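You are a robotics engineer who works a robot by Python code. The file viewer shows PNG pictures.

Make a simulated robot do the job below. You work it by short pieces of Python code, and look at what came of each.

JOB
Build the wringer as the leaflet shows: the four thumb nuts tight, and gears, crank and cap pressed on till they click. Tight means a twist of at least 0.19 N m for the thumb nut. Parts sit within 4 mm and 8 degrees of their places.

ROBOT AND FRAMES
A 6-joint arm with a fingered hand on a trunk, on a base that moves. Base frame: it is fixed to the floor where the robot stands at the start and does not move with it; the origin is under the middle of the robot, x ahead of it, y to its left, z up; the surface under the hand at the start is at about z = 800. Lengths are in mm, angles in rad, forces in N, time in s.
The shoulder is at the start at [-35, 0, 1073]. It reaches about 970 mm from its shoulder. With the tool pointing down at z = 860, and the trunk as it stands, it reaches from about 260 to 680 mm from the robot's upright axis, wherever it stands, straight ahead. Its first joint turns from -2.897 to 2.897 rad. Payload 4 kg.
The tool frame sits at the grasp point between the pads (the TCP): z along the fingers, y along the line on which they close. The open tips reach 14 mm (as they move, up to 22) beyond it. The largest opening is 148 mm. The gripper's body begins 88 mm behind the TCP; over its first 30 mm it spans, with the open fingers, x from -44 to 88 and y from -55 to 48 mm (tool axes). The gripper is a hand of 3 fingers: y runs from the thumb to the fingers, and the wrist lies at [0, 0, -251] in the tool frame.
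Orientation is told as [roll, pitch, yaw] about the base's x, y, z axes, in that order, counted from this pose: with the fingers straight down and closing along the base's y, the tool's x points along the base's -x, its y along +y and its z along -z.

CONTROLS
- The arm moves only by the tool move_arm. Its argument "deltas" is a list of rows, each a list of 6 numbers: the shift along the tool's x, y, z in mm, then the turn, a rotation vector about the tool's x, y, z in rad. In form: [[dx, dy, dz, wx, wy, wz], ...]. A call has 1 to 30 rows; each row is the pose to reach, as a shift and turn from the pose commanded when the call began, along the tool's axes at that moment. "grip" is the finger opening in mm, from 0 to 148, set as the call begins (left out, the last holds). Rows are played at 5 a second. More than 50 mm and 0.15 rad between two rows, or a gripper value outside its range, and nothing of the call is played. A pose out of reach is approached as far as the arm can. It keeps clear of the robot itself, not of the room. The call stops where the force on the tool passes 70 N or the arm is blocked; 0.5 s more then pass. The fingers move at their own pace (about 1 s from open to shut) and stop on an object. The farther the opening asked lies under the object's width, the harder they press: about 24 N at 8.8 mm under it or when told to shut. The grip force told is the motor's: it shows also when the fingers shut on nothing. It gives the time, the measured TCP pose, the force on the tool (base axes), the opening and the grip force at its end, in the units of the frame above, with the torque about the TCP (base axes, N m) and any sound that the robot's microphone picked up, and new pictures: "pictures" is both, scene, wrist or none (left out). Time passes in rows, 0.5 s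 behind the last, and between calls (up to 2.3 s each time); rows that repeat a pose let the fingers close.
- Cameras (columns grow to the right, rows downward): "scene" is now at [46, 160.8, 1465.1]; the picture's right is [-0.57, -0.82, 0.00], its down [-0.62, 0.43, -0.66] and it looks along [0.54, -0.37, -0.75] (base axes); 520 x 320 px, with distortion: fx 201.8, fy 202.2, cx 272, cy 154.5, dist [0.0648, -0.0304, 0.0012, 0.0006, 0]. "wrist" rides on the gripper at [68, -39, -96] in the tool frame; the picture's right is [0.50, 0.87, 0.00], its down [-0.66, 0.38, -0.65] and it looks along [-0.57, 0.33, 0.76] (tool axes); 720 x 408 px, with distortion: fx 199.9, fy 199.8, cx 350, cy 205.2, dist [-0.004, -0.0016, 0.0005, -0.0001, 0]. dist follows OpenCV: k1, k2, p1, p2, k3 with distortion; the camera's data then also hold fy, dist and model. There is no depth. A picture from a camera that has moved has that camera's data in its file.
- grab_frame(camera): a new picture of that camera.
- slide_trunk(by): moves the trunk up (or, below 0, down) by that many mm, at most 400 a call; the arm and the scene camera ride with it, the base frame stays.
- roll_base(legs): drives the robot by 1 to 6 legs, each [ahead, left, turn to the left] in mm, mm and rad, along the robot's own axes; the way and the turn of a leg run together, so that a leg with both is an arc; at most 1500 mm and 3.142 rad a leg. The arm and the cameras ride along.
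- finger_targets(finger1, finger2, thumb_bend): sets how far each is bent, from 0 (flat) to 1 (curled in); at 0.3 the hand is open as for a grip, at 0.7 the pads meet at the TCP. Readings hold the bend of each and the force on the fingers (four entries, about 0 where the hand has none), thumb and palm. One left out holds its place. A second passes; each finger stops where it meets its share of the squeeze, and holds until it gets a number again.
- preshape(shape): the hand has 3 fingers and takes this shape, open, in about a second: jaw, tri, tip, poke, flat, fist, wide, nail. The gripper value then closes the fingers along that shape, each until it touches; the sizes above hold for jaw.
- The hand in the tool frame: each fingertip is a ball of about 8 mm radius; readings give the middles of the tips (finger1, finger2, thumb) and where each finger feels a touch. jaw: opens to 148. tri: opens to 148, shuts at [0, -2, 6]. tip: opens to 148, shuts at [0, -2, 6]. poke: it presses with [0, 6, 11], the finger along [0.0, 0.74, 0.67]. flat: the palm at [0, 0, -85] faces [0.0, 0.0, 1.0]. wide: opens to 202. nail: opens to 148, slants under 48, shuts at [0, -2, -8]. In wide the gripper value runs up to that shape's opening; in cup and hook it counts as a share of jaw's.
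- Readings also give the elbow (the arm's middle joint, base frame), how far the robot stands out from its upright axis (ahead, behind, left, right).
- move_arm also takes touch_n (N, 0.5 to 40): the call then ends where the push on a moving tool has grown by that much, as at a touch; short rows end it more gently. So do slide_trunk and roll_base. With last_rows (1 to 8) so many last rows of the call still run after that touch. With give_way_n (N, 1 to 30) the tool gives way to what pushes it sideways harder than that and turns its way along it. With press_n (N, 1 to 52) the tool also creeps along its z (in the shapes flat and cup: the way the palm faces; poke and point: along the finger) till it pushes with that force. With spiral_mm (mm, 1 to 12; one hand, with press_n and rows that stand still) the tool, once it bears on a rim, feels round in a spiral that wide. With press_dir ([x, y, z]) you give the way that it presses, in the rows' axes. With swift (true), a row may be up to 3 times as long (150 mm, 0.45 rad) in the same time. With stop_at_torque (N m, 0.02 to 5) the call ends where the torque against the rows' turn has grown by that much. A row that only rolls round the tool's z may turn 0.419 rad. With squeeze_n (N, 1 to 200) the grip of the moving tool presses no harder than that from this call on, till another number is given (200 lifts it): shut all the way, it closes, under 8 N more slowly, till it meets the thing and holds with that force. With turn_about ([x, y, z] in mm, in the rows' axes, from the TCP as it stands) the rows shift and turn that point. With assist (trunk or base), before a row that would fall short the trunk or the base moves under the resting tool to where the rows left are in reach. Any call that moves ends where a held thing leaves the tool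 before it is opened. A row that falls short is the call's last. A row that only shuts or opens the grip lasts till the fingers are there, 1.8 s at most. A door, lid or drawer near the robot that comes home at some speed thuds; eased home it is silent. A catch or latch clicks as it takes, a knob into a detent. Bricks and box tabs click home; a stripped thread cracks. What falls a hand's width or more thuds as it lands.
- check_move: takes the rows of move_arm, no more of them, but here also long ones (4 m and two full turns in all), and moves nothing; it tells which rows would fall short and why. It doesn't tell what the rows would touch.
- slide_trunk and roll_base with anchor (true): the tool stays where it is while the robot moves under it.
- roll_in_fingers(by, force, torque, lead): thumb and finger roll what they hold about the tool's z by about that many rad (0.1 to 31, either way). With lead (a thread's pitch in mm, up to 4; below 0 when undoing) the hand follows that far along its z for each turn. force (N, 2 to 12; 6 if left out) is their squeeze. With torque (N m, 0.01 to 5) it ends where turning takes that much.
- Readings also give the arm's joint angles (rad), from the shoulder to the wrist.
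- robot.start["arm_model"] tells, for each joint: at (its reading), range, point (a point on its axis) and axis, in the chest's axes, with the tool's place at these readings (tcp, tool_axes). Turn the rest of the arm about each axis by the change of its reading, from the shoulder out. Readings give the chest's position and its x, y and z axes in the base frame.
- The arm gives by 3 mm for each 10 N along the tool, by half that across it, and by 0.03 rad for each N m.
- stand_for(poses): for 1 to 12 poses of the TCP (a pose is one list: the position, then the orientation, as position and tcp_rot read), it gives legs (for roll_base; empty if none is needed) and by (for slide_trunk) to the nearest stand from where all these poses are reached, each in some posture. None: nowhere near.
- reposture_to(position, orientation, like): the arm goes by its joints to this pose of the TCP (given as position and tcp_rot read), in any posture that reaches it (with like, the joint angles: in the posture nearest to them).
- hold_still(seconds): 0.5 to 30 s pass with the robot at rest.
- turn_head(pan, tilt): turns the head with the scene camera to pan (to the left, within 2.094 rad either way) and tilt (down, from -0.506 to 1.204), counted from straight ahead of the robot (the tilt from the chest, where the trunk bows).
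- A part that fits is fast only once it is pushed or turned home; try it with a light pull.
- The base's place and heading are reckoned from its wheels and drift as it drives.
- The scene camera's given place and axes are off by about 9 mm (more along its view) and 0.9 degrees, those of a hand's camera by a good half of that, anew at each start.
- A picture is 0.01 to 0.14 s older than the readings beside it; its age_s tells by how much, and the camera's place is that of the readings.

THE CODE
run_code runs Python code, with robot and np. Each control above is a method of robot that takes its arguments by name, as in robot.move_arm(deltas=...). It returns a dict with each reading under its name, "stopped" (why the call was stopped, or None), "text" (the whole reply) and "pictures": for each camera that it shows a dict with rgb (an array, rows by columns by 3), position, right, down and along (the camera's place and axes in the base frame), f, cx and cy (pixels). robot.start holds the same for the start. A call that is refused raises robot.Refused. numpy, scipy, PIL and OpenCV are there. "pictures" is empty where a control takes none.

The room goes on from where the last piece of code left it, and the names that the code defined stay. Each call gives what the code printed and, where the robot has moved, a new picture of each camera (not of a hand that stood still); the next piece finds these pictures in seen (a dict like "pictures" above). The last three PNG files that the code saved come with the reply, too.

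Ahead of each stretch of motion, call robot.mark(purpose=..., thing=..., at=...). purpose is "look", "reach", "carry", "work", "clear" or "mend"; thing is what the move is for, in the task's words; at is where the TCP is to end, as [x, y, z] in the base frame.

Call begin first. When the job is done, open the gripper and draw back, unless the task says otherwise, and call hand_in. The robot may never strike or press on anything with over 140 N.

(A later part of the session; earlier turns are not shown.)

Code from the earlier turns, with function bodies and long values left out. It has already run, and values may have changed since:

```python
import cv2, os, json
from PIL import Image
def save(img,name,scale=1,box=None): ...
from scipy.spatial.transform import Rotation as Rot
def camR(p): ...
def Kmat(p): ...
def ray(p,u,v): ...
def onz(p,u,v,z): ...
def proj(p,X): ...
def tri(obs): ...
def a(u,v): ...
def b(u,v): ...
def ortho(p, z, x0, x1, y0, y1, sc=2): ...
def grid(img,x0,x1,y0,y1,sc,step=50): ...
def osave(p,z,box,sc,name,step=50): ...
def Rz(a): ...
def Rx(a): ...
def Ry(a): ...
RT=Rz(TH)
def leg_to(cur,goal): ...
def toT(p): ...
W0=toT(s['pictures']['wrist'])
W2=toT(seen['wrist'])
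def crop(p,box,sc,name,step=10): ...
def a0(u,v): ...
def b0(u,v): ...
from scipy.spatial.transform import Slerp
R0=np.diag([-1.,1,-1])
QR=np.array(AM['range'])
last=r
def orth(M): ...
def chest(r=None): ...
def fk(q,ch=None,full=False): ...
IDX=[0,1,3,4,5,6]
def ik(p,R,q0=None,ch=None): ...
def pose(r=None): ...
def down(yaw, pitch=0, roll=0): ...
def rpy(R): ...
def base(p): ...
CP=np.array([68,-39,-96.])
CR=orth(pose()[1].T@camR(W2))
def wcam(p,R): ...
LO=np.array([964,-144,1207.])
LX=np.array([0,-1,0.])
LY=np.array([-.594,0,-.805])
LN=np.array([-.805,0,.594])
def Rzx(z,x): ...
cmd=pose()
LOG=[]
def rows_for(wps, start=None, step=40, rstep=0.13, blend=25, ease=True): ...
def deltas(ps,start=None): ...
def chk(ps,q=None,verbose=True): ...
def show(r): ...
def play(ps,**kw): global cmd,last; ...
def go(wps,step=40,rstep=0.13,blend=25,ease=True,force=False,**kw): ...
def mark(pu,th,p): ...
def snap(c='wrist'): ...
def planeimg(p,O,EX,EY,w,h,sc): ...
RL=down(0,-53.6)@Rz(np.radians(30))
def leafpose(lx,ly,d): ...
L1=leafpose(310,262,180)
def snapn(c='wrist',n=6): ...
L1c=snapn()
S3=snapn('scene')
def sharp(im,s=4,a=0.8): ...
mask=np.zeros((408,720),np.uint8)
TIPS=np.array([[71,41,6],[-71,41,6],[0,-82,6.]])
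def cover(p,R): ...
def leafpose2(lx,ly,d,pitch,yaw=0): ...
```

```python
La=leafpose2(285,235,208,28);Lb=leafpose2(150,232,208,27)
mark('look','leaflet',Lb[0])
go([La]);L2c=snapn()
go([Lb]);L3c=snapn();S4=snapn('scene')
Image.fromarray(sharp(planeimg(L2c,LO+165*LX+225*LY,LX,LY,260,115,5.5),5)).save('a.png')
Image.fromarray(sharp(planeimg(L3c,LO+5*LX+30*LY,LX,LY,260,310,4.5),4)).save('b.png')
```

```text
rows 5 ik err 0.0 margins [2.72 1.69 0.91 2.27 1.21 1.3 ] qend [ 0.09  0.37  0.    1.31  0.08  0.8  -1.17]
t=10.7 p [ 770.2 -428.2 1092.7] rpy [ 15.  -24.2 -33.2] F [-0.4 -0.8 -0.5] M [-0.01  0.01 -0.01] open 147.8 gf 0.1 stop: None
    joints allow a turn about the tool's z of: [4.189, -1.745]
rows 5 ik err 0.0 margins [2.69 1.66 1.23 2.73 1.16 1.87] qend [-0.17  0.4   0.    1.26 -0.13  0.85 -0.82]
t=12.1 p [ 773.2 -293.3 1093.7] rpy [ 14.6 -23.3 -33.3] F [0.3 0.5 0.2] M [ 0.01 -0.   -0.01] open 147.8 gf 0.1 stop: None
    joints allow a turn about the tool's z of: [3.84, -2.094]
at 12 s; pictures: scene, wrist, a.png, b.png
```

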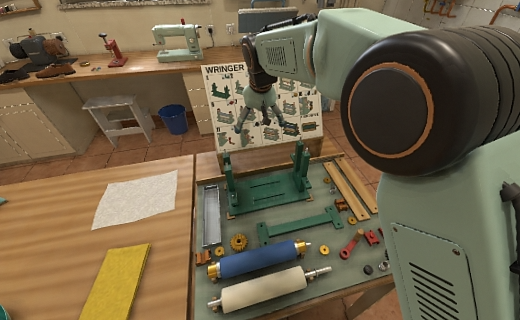

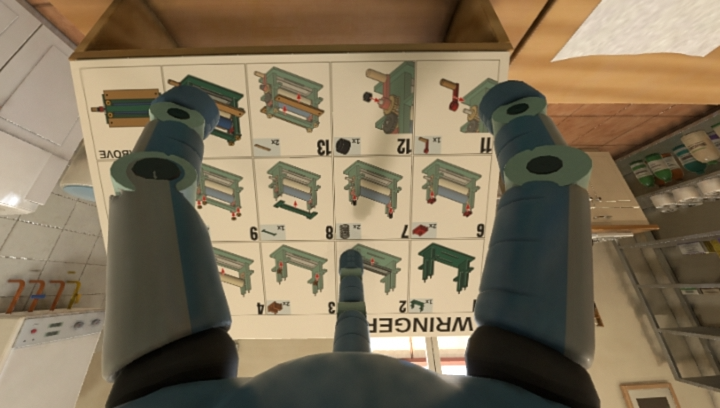

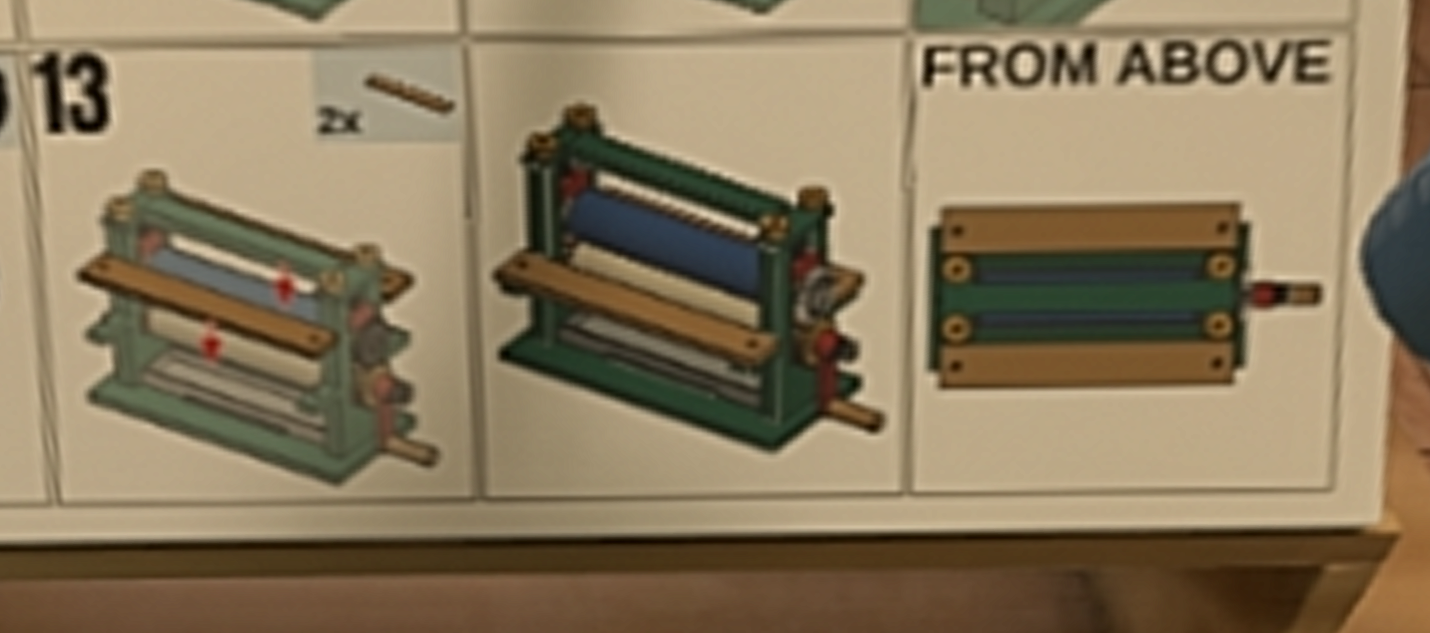

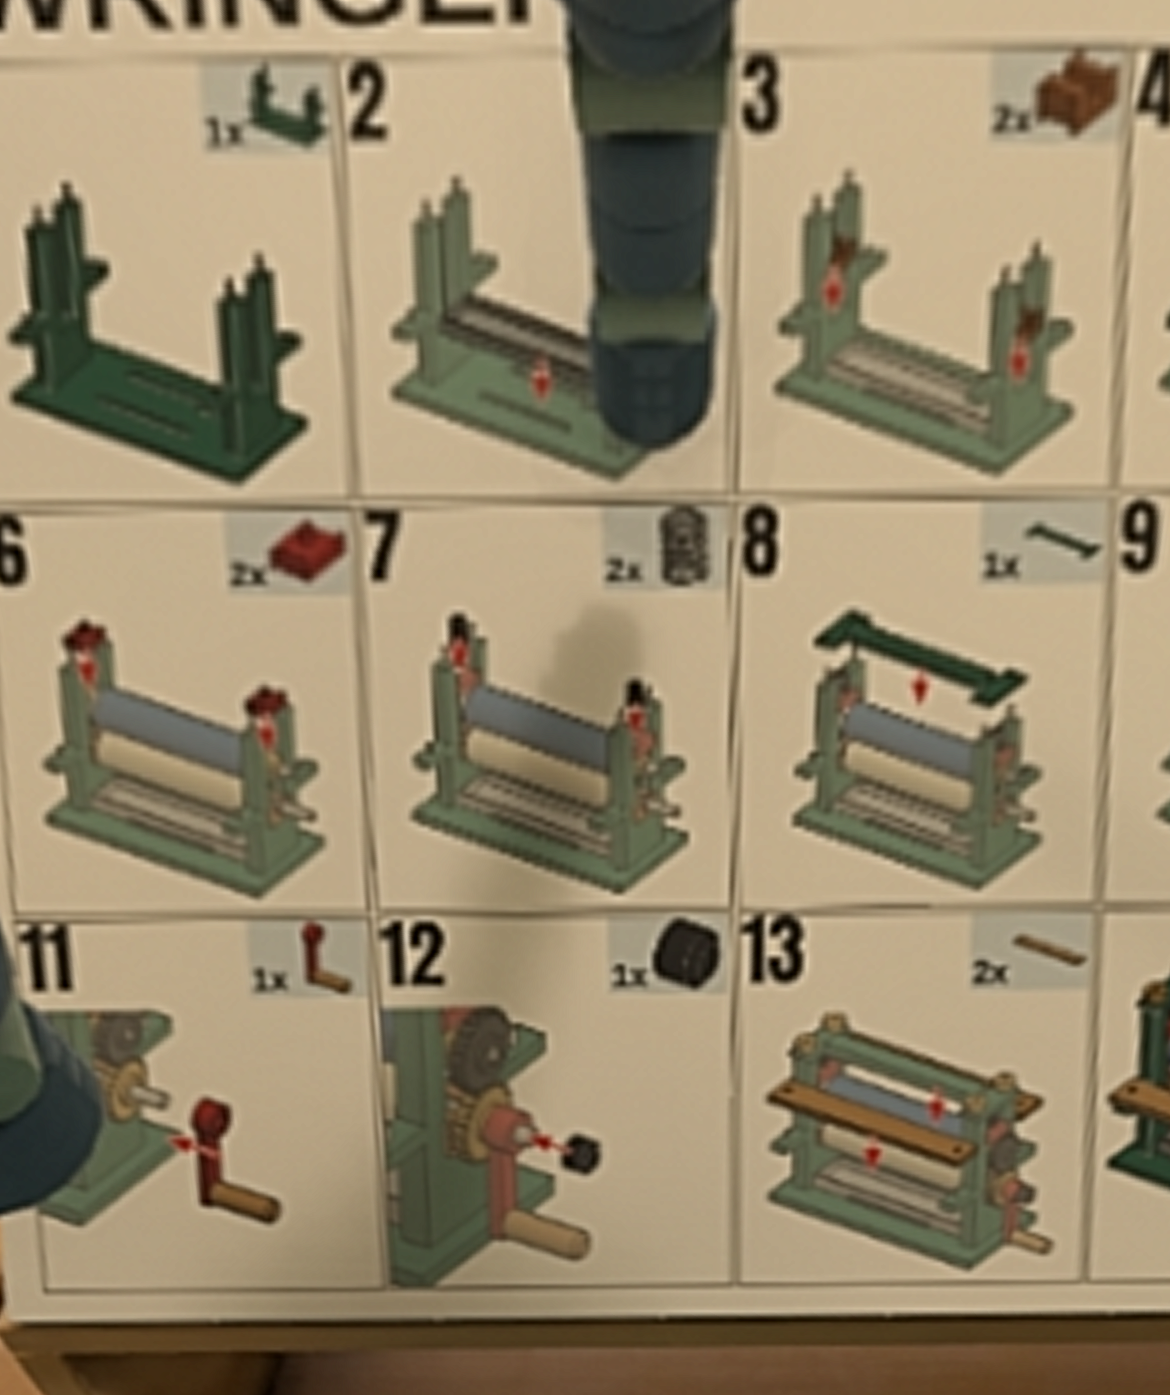

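```python
V={}  # wrist views
def keep(n,r=None,k=4):
    p=snapn('wrist',k);p['tool']=pose(r);p['cmd']=cmd;p['r']={a:b for a,b in (r or last).items() if a!='pictures'};V[n]=p
    print(n,'cam in tool',(p['tool'][1].T@(p['position']-p['tool'][0])).round(1),'tips',(r or last)['fingertips'],(r or last)['bend']);return p
for n,p,rr in[('W0',W0,robot.start),('W2',W2,None),('L1',L1c,LOG[0]),('L2',L2c,LOG[1]),('L3',L3c,LOG[2])]:
    V[n]=p
    if rr is not None:
        p['tool']=pose(rr);print(n,(p['tool'][1].T@(p['position']-p['tool'][0])).round(1),Rot.from_matrix(CR.T@p['tool'][1].T@camR(p)).as_rotvec().round(4))
mark('reach','tray',[625,-72,830])
r=go([(np.array([640,-230,1085.]),down(-100))],grip=120)
keep('A1')
fa=crop(V['A1'],(120,0,600,300),3,'a.png')
```

```text
W0 [ 69.  -39.7 -97.2] [-0.    -0.003 -0.001]
L1 [ 67.7 -40.  -96. ] [-0.002 -0.002 -0.002]
L2 [ 67.5 -40.5 -96.1] [-0.001 -0.005 -0.004]
L3 [ 69.5 -41.  -95.4] [-0.001 -0.004 -0.004]
rows 11 ik err 0.0 margins [2.56 1.66 1.19 2.66 0.65 2.26] qend [-0.3   0.38  0.    1.24 -0.05  1.35  0.48]
t=14.8 p [ 638.6 -229.6 1084.5] rpy [ -0.1  -0.1 -99.7] F [ 0.1  0.5 -0.2] M [-0.   -0.01  0.  ] open 118.1 gf 0.1 stop: None
    joints allow a turn about the tool's z of: [2.443, -3.491]
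A1 cam in tool [ 65.4 -39.7 -96. ] tips [[58.8, 34.2, 5.5], [-59.1, 34.5, 6.3], [-0.1, -67.7, 5.6]] [0.38, 0.38, 0.39]
at 15 s; pictures: scene, wrist, a.png
```

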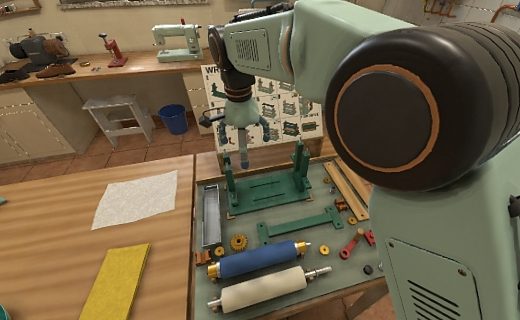

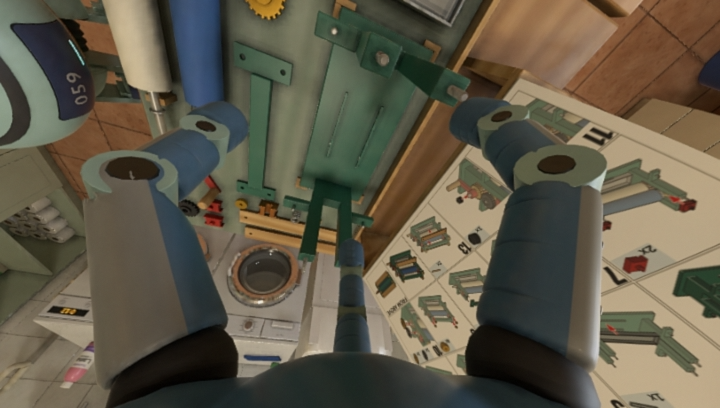

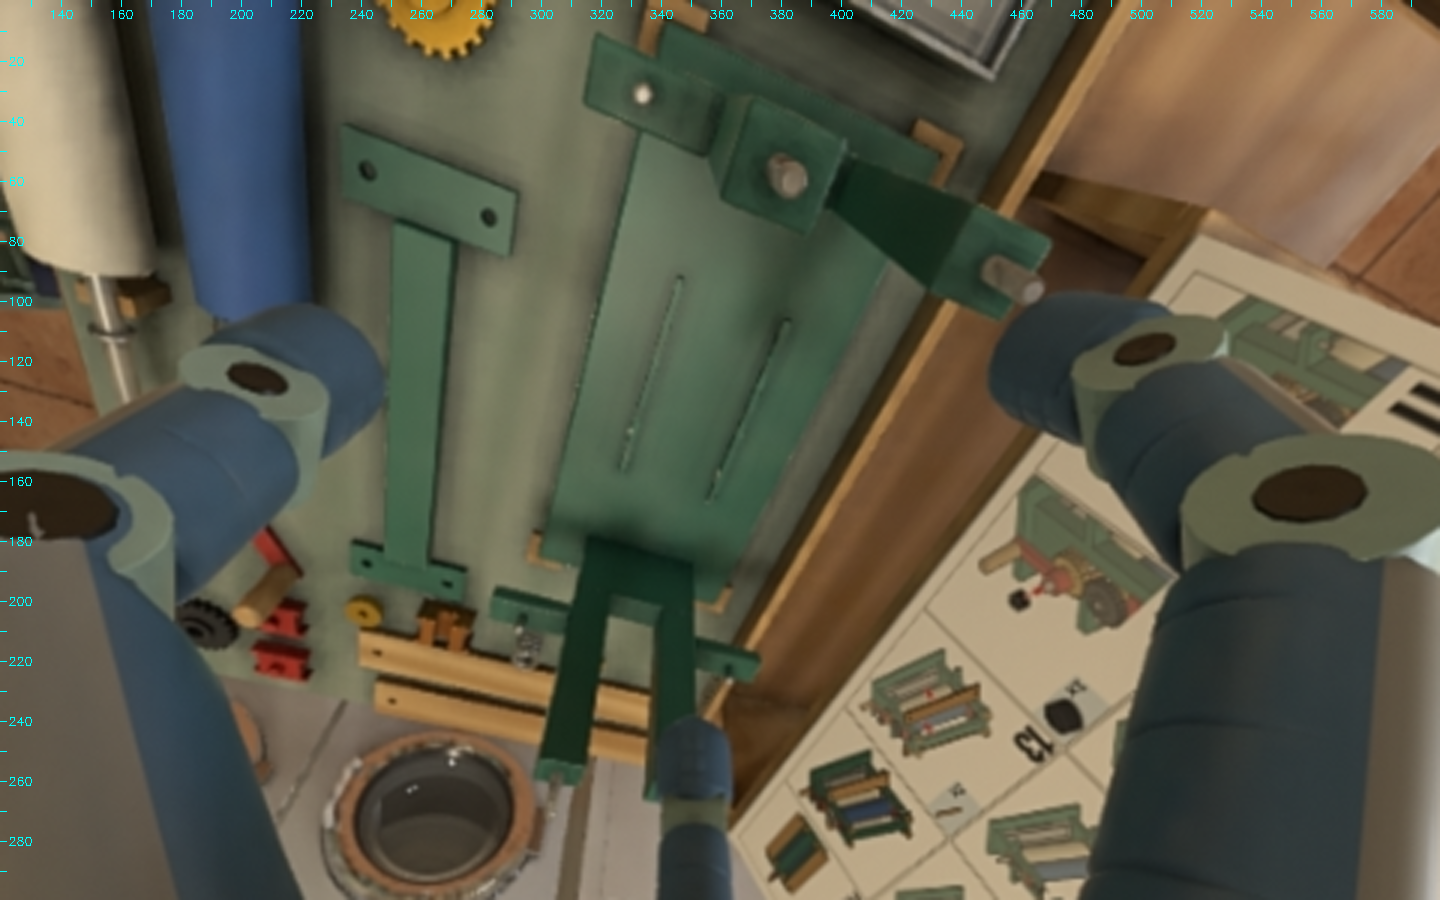

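```python
r=go([(np.array([628,-80,1075.]),down(-160)),(np.array([625,-55,985.]),down(-180))],grip=96)
keep('A2');S5=snapn('scene')
fb=crop(V['A2'],(120,0,600,300),3,'a.png')
crop(S5,(160,90,290,260),7,'b.png')
```

```text
rows 12 ik err 0.0 margins [2.28 1.43 1.   2.76 0.59 0.83] qend [-0.58  0.63  0.    1.13 -0.1   1.24  2.17]
t=17.5 p [623.9 -54.1 985.8] rpy [  0.1  -0.2 179.8] F [-0.9  0.3  0.5] M [-0.03 -0.03  0.02] open 94.8 gf 0.0 stop: None
    joints allow a turn about the tool's z of: [0.698, -5.061]
A2 cam in tool [ 67.1 -38.1 -95.5] tips [[48.8, 27.5, 6.1], [-47.8, 27.7, 6.6], [0.0, -55.7, 5.9]] [0.44, 0.44, 0.45]
at 18 s; pictures: scene, wrist, a.png, b.png
```

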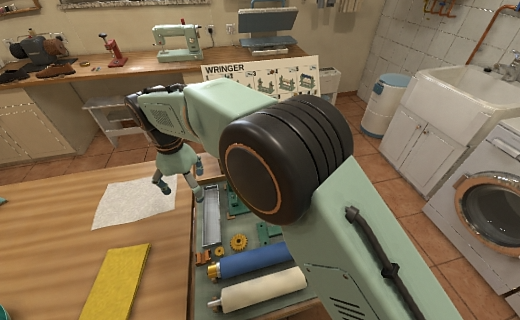

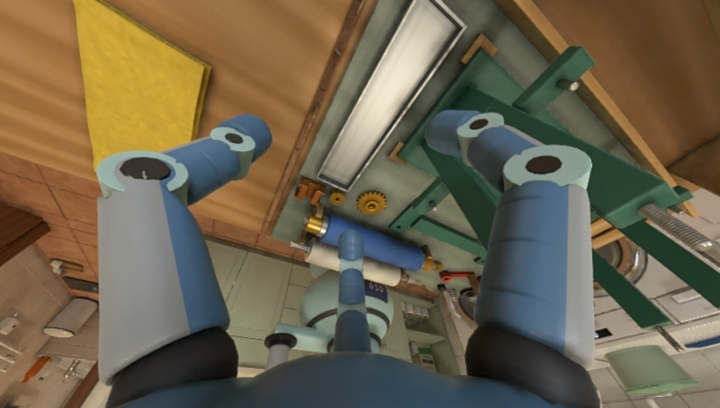

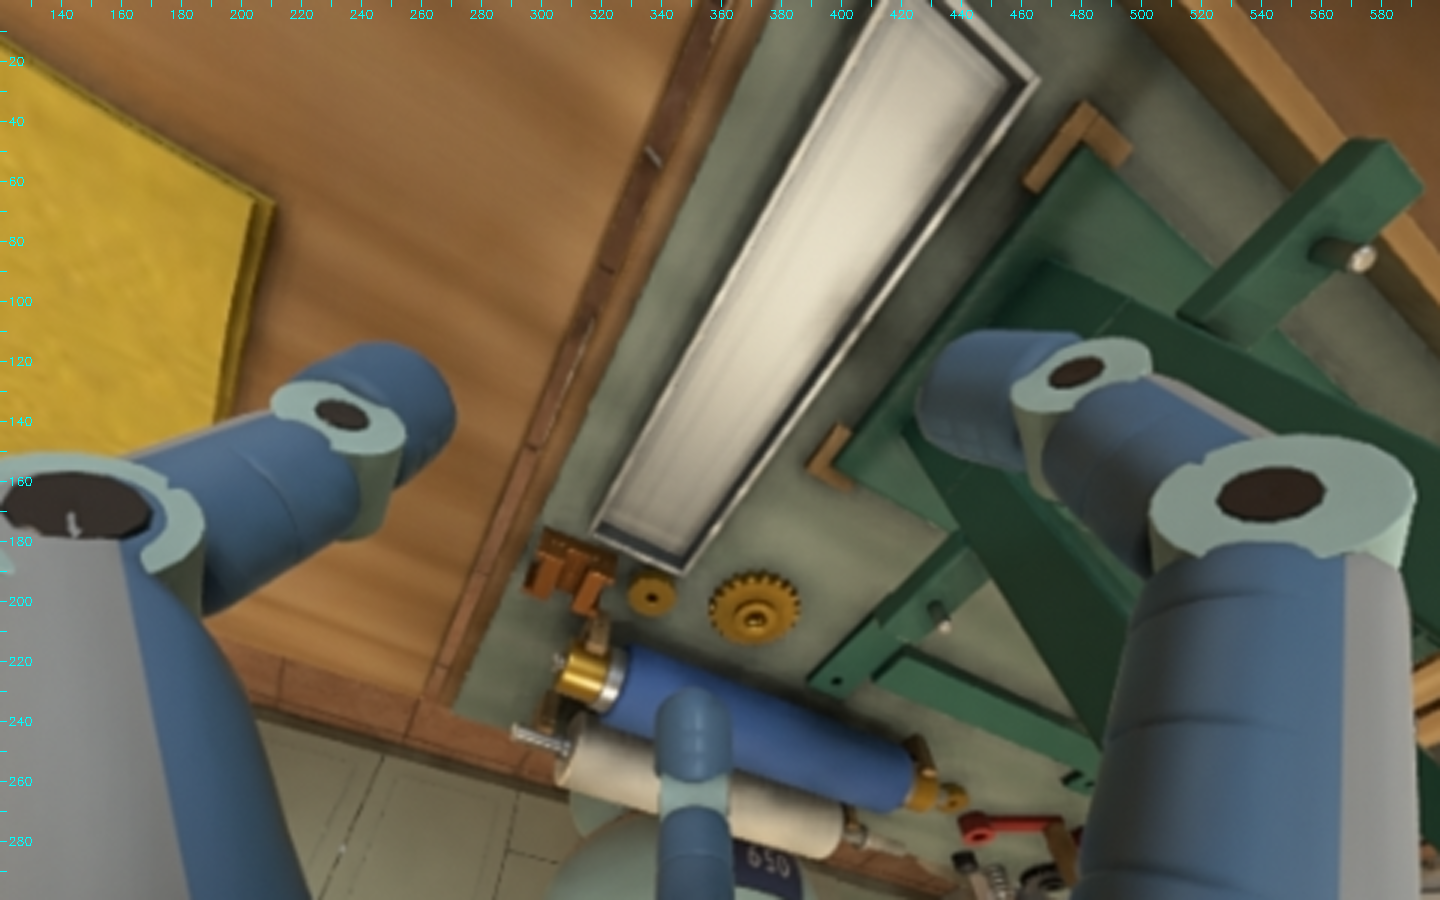

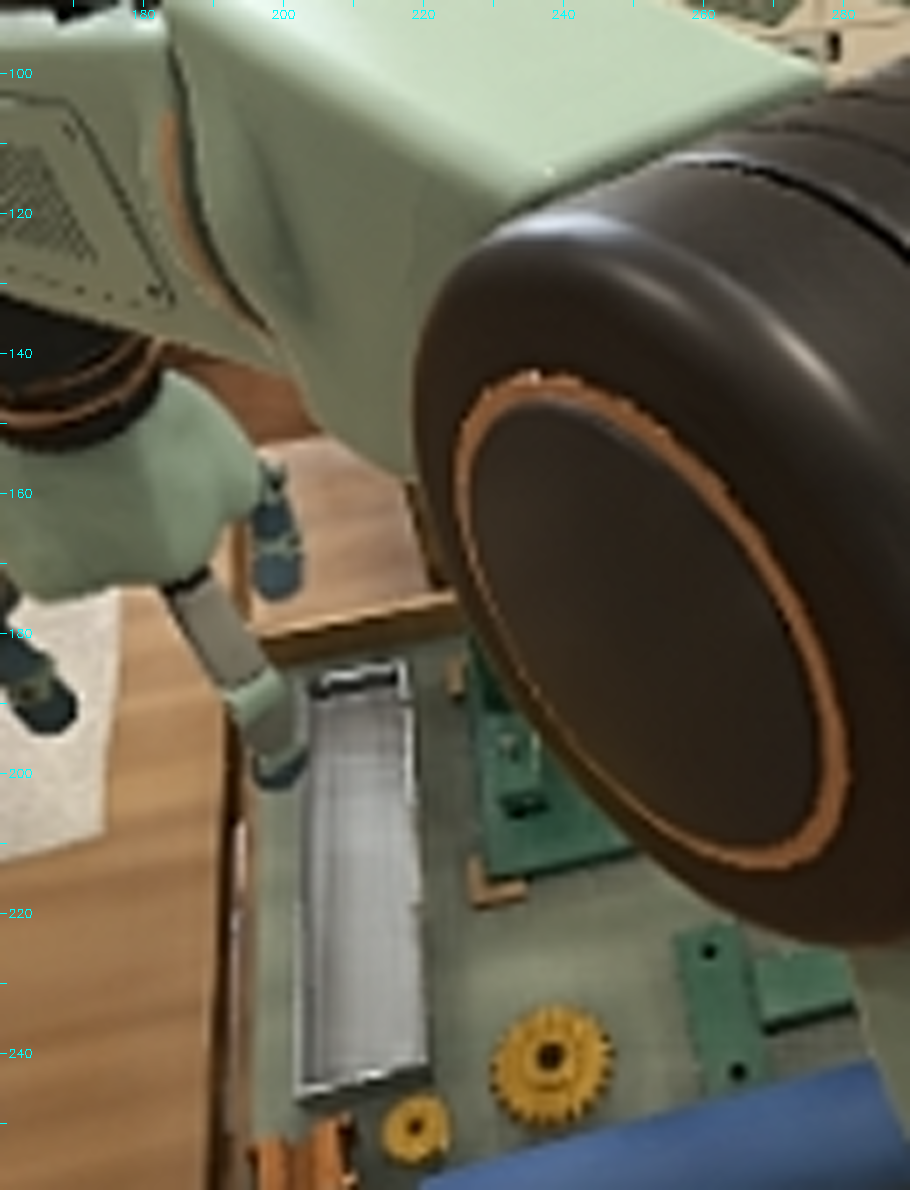

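```python
OBS={}  # point -> {view:(u,v)}
def addo(view,f,d):
    for n,(u,v) in d.items():
        _,a_,b_=f(u,v);OBS.setdefault(n,{})[view]=(a_,b_)
def mk(box,sc): return lambda u,v:(None,box[0]+(u+.5)/sc-.5,box[1]+(v+.5)/sc-.5)
# automatic leaflet matches
sc=2;O_=LO-10*LX-10*LY
rect={n:cv2.cvtColor(planeimg(V[n],O_,LX,LY,460,360,sc),cv2.COLOR_RGB2GRAY) for n in('L1','L2','L3','W2','A1')}
cnt=0;used=[]
for ref in('L2','L3'):
    pts=cv2.goodFeaturesToTrack(rect[ref],150,0.03,18)[:,0]
    for x,y in pts.astype(int):
        if not(50<x<860 and 40<y<660): continue
        if any(abs(x-a_)<12 and abs(y-b_)<12 for a_,b_ in used): continue
        def raw(n,x,y): return proj(V[n],O_+x/sc*LX+y/sc*LY)[0]
        def free(n,x,y):
            for dx in(-20,20):
                for dy in(-20,20):
                    u,v=raw(n,x+dx,y+dy)
                    if not(2<u<717 and 2<v<405) or mask[int(v),int(u)]: return False
            return True
        if not free(ref,x,y): continue
        T=rect[ref][y-20:y+21,x-20:x+21];o={ref:tuple(raw(ref,x,y))}
        for n in rect:
            if n==ref or y-44<0 or x-44<0: continue
            Sg=rect[n][y-44:y+45,x-44:x+45]
            m=cv2.matchTemplate(Sg,T,cv2.TM_CCOEFF_NORMED);_,mx,_,(i,j)=cv2.minMaxLoc(m)
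            if mx<0.85 or min(i,j)<1 or i>=m.shape[1]-1 or j>=m.shape[0]-1: continue
            di=.5*(m[j,i-1]-m[j,i+1])/(m[j,i-1]-2*m[j,i]+m[j,i+1]);dj=.5*(m[j-1,i]-m[j+1,i])/(m[j-1,i]-2*m[j,i]+m[j+1,i])
            xx,yy=x-24+i+di,y-24+j+dj
            if free(n,xx,yy): o[n]=tuple(raw(n,xx,yy))
        if len(o)>=3: OBS['lf%d'%cnt]=o;cnt+=1;used.append((x,y))
print(cnt,{n:sum(n in o for o in OBS.values()) for n in rect})
f1=crop(V['W2'],(195,0,375,135),7.5,'a.png')
f2=crop(V['W2'],(300,60,480,260),6.5,'b.png')
f3=crop(V['W2'],(205,90,315,220),9,'c.png')
```

```text
93 {'L1': 61, 'L2': 80, 'L3': 81, 'W2': 58, 'A1': 21}
at 18 s; pictures: a.png, b.png, c.png
```

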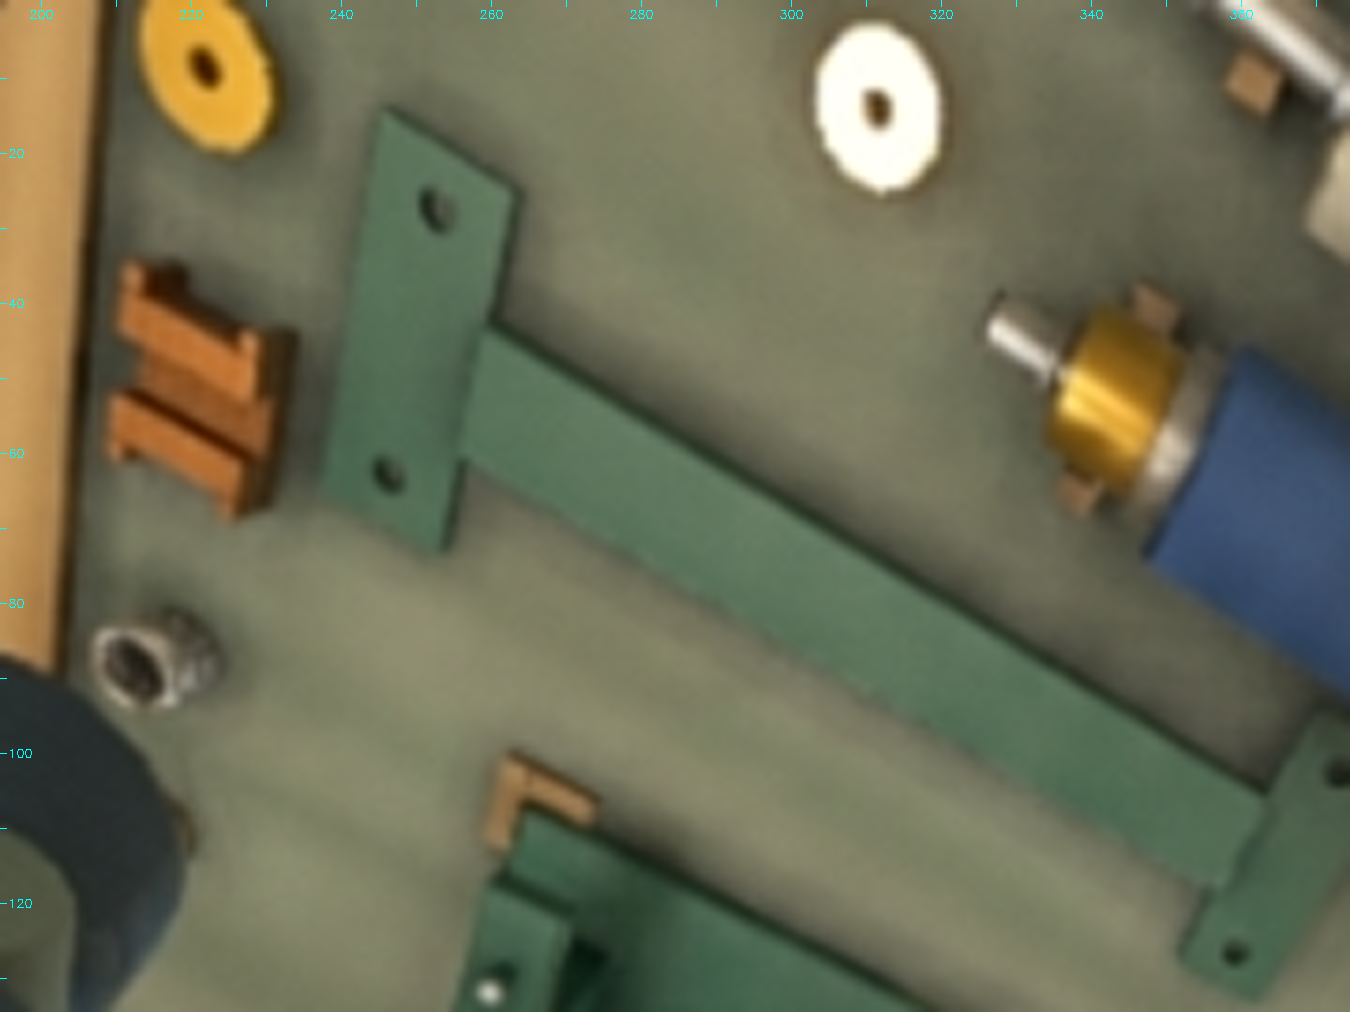

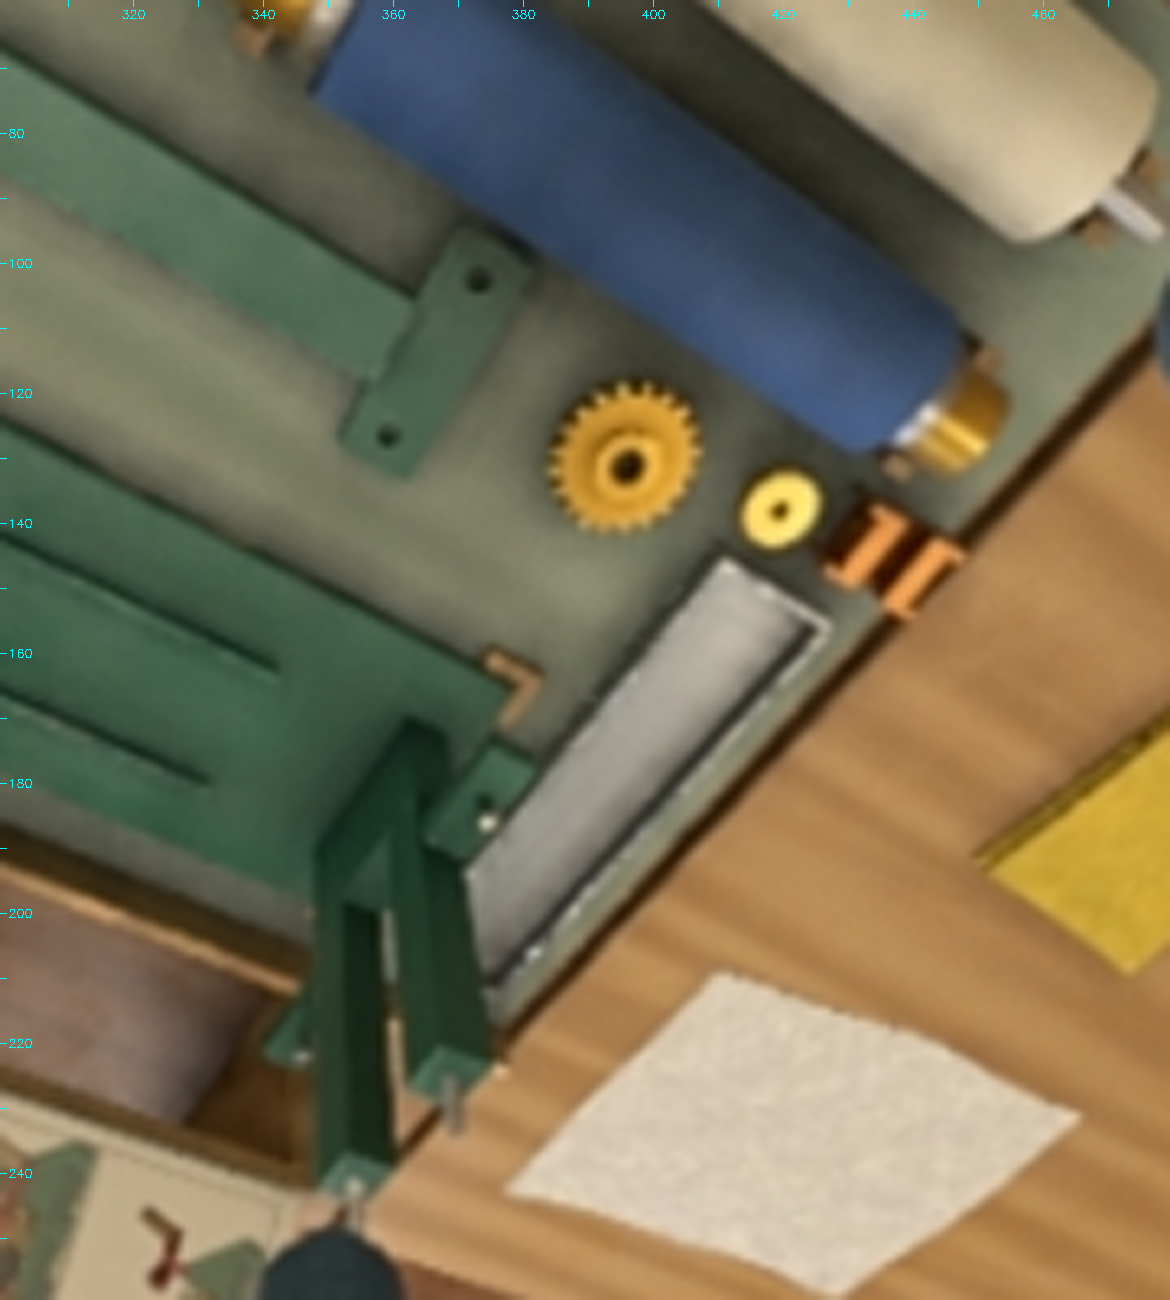

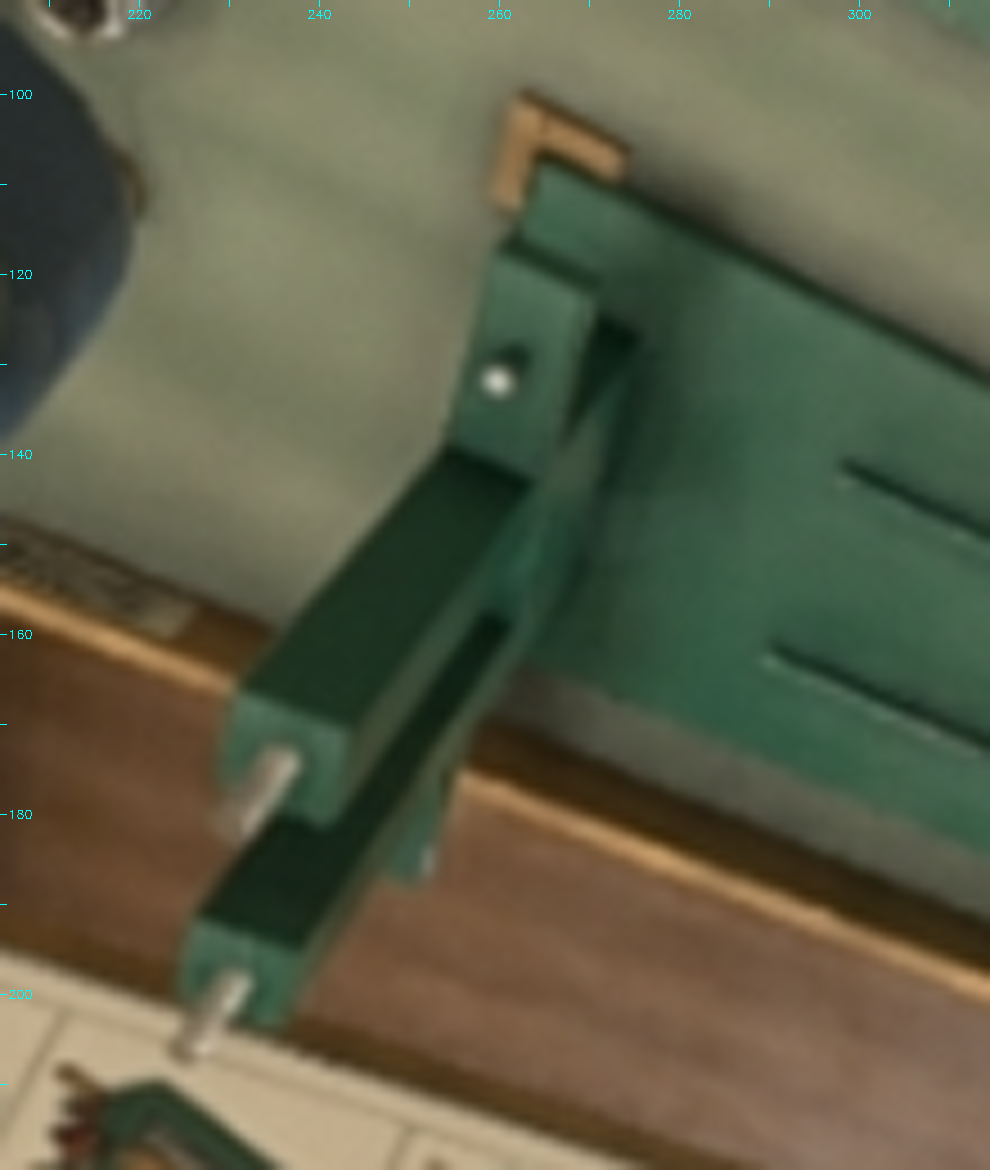

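```python
addo('W2',f1,dict(nut3=(205,67),nut2=(877,108),bRN=(437,210),bRF=(388,474),cFR=(513,755),spr1=(133,667)))
addo('W2',f2,dict(bLN=(478,280),bLF=(388,437),gearY=(627,467),nut1=(780,510),tNR=(724,558),tNL=(831,627),cFL=(543,682),pinFL=(487,821),pinBL=(302,1056),stFL=(455,1128)))
addo('W2',f3,dict(pinFR=(497,381),stFR=(234,827),stBR=(190,1048),pinBR=(428,866),rNR=(843,472),rFR=(770,655),pFRnr=(240,688),pFRnl=(350,728)))
fA=mk((120,0),3)
addo('A1',fA,dict(bLN=(367,171),bLF=(488,216),bRN=(366,563),bRF=(447,583),pinFL=(643,93),stFL=(790,181),stBL=(1031,290),tFR=(993,81),cBL=(964,143),nut3=(362,613),stFR=(551,815),pinFR=(522,633),pinBR=(731,668),rNR=(623,470),rFR=(710,500),rNL=(681,277),rFL=(788,320)))
addo('W2',f2,dict(rNL=(276,676),rFL=(207,783)))
addo('A2',fA,dict(tFR=(1041,80),tNL=(590,529),tNR=(682,577),cBL=(1088,103),cFL=(807,467),pinBL=(1362,258),pinFL=(944,626),nut1=(652,598),gearY=(757,620),bLN=(837,681)))
addo('W0',mk((0,0),3.5),dict(gearY=(970,485),nut1=(1058,484),nut2=(505,240),nut3=(305,316),bLF=(856,505),bLN=(845,421),bRN=(403,332),bRF=(452,430),stFL=(872,855),stBL=(880,912),cFL=(1012,597),s1N=(233,317),s2N=(134,318),s2F=(366,654)))
V['S3']=S3
addo('S3',mk((185,135),5.5),dict(bLF=(419,499),bLN=(442,594),bRF=(800,406),bRN=(845,490),gearY=(295,582),nut1=(189,637),nut2=(766,631),nut3=(918,468),stFL=(229,155),stBL=(219,80),stFR=(671,68),tNL=(94,613),tNR=(200,595),tFR=(183,272),s1N=(975,441),s2N=(1049,404),s2F=(855,138),cFL=(233,462),cFR=(708,357)))
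addo('A1',fA,dict(s1N=(377,652),s2N=(392,701)))
V['W2']['tool']=(np.array([462.837,-313.938,1188.9]),RT.T@Rot.from_euler('xyz',[-0.001,-0.001,0.29]).as_matrix()@R0)
from scipy.sparse import lil_matrix
def projf(pos,M,p,X):
    Xc=(X-pos)@M;x=Xc[:,0]/Xc[:,2];y=Xc[:,1]/Xc[:,2];k1,k2,p1,p2,k3=p['dist'];r2=x*x+y*y;f=1+k1*r2+k2*r2**2+k3*r2**3
    return np.stack([(x*f+2*p1*x*y+p2*(r2+2*x*x))*p['f']+p['cx'],(y*f+p1*(r2+2*y*y)+2*p2*x*y)*p['fy']+p['cy']],1)
LOOSE={'W0'}
def camof(n,he,nu,mode):
    p=V[n]
    if n[0]=='S': return p['position']+nu[:3],Rot.from_rotvec(nu[3:]).as_matrix()@orth(camR(p))
    if mode=='tool': tp,tR=p['tool']
    else:
        tR=orth(camR(p))@CR.T;tp=p['position']-tR@CP
    tR=Rot.from_rotvec(nu[3:]).as_matrix()@tR;tp=tp+nu[:3]
    return tp+tR@(CP+he[:3]),tR@Rot.from_rotvec(he[3:]).as_matrix()@CR
def BA(mode='tool',sp=0.7,sr=0.002,verbose=True):
    pn=[k for k,o in OBS.items() if len(o)>=2];vn=sorted({v for k in pn for v in OBS[k]})
    X0=np.array([tri([(V[v],*uv) for v,uv in OBS[k].items()])[0] for k in pn])
    per={v:([i for i,k in enumerate(pn) if v in OBS[k]]) for v in vn}
    uvs={v:np.array([OBS[pn[i]][v] for i in per[v]]) for v in vn}
    sg={v:np.array([0.35 if pn[i].startswith('lf') else 0.5 for i in per[v]])[:,None] for v in vn}
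    nv=len(vn)
    def f(x):
        he=x[:6];X=x[6+6*nv:].reshape(-1,3);out=[he/np.r_[[5]*3,[.01]*3]]
        for j,v in enumerate(vn):
            nu=x[6+6*j:12+6*j];pos,M=camof(v,he,nu,mode)
            e=((projf(pos,M,V[v],X[per[v]])-uvs[v])/sg[v]).ravel()
            out.append(np.sign(e)*np.sqrt(2*4*(np.sqrt(1+e*e/4)-1)))
            out.append(nu/(np.r_[[10]*3,[.02]*3] if (v in LOOSE or v[0]=='S') else np.r_[[sp]*3,[sr]*3]))
        return np.concatenate(out)
    x0=np.r_[np.zeros(6+6*nv),X0.ravel()];m=len(f(x0));Sp=lil_matrix((m,len(x0)));Sp[:,:6]=1;row=6
    for j,v in enumerate(vn):
        for i in per[v]:
            Sp[row:row+2,6+6*j:12+6*j]=1;Sp[row:row+2,6+6*nv+3*i:9+6*nv+3*i]=1;row+=2
        Sp[row:row+6,6+6*j:12+6*j]=1;row+=6
    from scipy.optimize._numdiff import approx_derivative,group_columns
    gr=group_columns(Sp);x=x0.copy()
    for it in range(25):
        J=approx_derivative(f,x,method='3-point',sparsity=(Sp,gr)).toarray();e=f(x);H=J.T@J
        dx=-np.linalg.solve(H+1e-9*np.eye(len(x)),J.T@e);t=1
        while (f(x+t*dx)**2).sum()>(e**2).sum() and t>1e-3: t/=2
        x=x+t*dx
        if np.abs(t*dx).max()<1e-3: break
    C=np.sqrt(np.diag(np.linalg.inv(H)));he=x[:6];X=x[6+6*nv:].reshape(-1,3)
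    print(mode,'cost %.0f'%(f(x)**2).sum(),'he',he[:3].round(2),he[3:].round(4),'sd',C[:3].round(2),C[3:6].round(4))
    cams={}
    for j,v in enumerate(vn):
        nu=x[6+6*j:12+6*j];pos,M=camof(v,he,nu,mode);q=dict(V[v]);q.update(position=pos,right=M[:,0],down=M[:,1],along=M[:,2]);cams[v]=q
        e=projf(pos,M,V[v],X[per[v]])-uvs[v]
        if verbose: print('  ',v,nu[:3].round(1),(nu[3:]*1000).round(1),'rms %.2f'%np.sqrt((e**2).mean()),[(pn[i],e[k].round(1).tolist()) for k,i in enumerate(per[v]) if np.abs(e[k]).max()>1.3 and not pn[i].startswith('lf')])
    return he,cams,{k:X[i] for i,k in enumerate(pn)}
BA('cam')
HE,CAM,PTS=BA('tool')
for k,v in PTS.items():
    if not k.startswith('lf'): print(k,v.round(1))
```

```text
cam cost 128 he [-8.05  4.18 -1.22] [-0.011 -0.005  0.013] sd [0.6  0.69 1.34] [0.002 0.002 0.002]
   A1 [ 0.2  0.5 -0.8] [-0.5 -0.4  1.1] rms 0.57 []
   A2 [-0.2 -0.1 -0.4] [0.2 0.3 0.1] rms 0.13 []
   L1 [-0.1  0.   0.3] [ 0.2 -0.6 -0.3] rms 0.06 []
   L2 [-0.2  0.1 -0.3] [ 2.1  1.2 -0.9] rms 0.06 []
   L3 [ 0.1 -0.4  0.8] [-0.4  0.5 -0. ] rms 0.07 []
   S3 [ 12.6  -0.7 -21.5] [ 0.1 -2.6 -2. ] rms 0.22 []
   W0 [-2.7  4.8  1. ] [ 4.5 -4.6 -0.1] rms 0.16 []
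   W2 [ 0.1 -0.1  0.5] [-0.3 -0.7  0.2] rms 0.12 []
tool cost 130 he [-8.06  5.05  1.17] [-0.009 -0.006  0.013] sd [0.6  0.69 1.34] [0.002 0.002 0.002]
   A1 [ 0.1 -0.4 -0. ] [-0.4 -1.1 -0.8] rms 0.56 []
   A2 [-0.   0.2 -0.1] [ 0.6  0.1 -0.4] rms 0.12 []
   L1 [0.2 0.6 0.1] [ 1.1 -1.   0.4] rms 0.06 []
   L2 [ 0.6 -0.2  0.1] [ 0.2  1.2 -1.2] rms 0.06 []
   L3 [-0.7 -0.4 -0.2] [-2.3  1.2  0.4] rms 0.07 []
   S3 [ 15.4   0.8 -24.9] [ 0.2 -4.5 -1.7] rms 0.23 []
   W0 [-0.8  4.1  2.3] [ 4.3 -5.7 -0.6] rms 0.15 []
   W2 [-0.3  0.1  0.3] [ 1.4 -0.3  1. ] rms 0.12 []
nut3 [ 478.5 -541.4  823.7]
nut2 [ 413.9 -410.   823.9]
bRN [ 479.1 -493.7  818.8]
bRF [ 537.5 -493.9  818.4]
cFR [ 587.3 -450.6  820.1]
bLN [ 479.7 -244.   818.7]
bLF [ 537.5 -243.4  819.7]
gearY [ 503.9 -165.2  825.8]
nut1 [ 489.8 -106.1  825.8]
tNR [ 512.  -112.9  827.4]
tNL [515.6 -57.9 827. ]
cFL [ 592.5 -137.2  817.4]
pinFL [ 602.8 -170.1  923.1]
pinBL [ 735.5 -171.1  923. ]
stFL [ 639.6 -170.8 1032.5]
pinFR [ 603.5 -420.9  922.8]
stFR [ 639.3 -419.7 1033.9]
pinBR [ 729.7 -407.4  925.4]
rNR [ 638.4 -354.4  823.7]
rFR [ 698.6 -354.3  827.3]
stBL [ 697.4 -170.7 1034.5]
tFR [ 740.8 -116.5  829.3]
cBL [ 746.5 -138.4  819.8]
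rNL [ 637.7 -235.6  826.5]
rFL [ 700.7 -236.8  821.4]
s1N [ 488.5 -586.5  820.7]
s2N [ 501.5 -648.1  819.1]
s2F [ 750.7 -648.3  821.5]
at 18 s; pictures: none, as the robot has not moved
```

```python
def cal(p,tool=None):
    tp,tR=tool or p['tool'];M=tR@Rot.from_rotvec(HE[3:]).as_matrix()@CR;q=dict(p)
    q.update(position=tp+tR@(CP+HE[:3]),right=M[:,0],down=M[:,1],along=M[:,2]);return q
def oimg(p,z,box,sc,step=10):
    x0,x1,y0,y1=box;img=ortho(p,z,*box,sc).copy();ov=img.copy()
    for x in np.arange(np.ceil(x0/step)*step,x1,step):
        r_=int(round((x1-x)*sc));cv2.line(ov,(0,r_),(img.shape[1],r_),(255,255,255),1)
    for y in np.arange(np.ceil(y0/step)*step,y1,step):
        c=int(round((y1-y)*sc));cv2.line(ov,(c,0),(c,img.shape[0]),(255,255,255),1)
    img=cv2.addWeighted(img,.85,ov,.15,0);k=step*(1 if step*sc>=45 else 2)
    for x in np.arange(np.ceil(x0/k)*k,x1,k): cv2.putText(img,'%d'%x,(2,int(round((x1-x)*sc))+4),0,.42,(255,255,0),1)
    for y in np.arange(np.ceil(y0/k)*k,y1,k): cv2.putText(img,'%d'%y,(int(round((y1-y)*sc))-18,12),0,.42,(0,255,255),1)
    return img
def sv(name,*ims,axis=1): Image.fromarray(np.concatenate(ims,axis)).save(name)
sv('a.png',oimg(CAM['A2'],827.5,(450,760,-200,-30),4),oimg(CAM['W2'],827.5,(450,760,-200,-30),4))
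sv('b.png',oimg(CAM['A1'],824,(580,760,-460,-130),4),oimg(CAM['W2'],824,(580,760,-460,-130),4),axis=0)
im=cv2.resize(V['A2']['rgb'],None,fx=2,fy=2,interpolation=cv2.INTER_CUBIC)
c=cal(V['A2']);tp,tR=V['A2']['tool']
def ball(im,c,X,rad,sc=2,off=(0,0),col=(255,0,0)):
    d=X-c['position'];L=np.linalg.norm(d);d/=L;a_=np.cross(d,[.3,.5,.8]);a_/=np.linalg.norm(a_);b_=np.cross(d,a_)
    t=np.linspace(0,2*np.pi,40)[:,None];P=X+rad*L/np.sqrt(L*L-rad*rad)*(np.cos(t)*a_+np.sin(t)*b_)
    cv2.polylines(im,[np.round(((proj(c,P)-off+.5)*sc-.5)*8).astype(np.int32)],True,col,1,cv2.LINE_AA,3)
for t in V['A2']['r']['fingertips']:
    ball(im,c,tp+tR@np.array(t),8);ball(im,c,tp+tR@np.array(t),11,col=(0,255,0))
Image.fromarray(im).save('c.png')
```

```text
at 18 s; pictures: a.png, b.png, c.png
```

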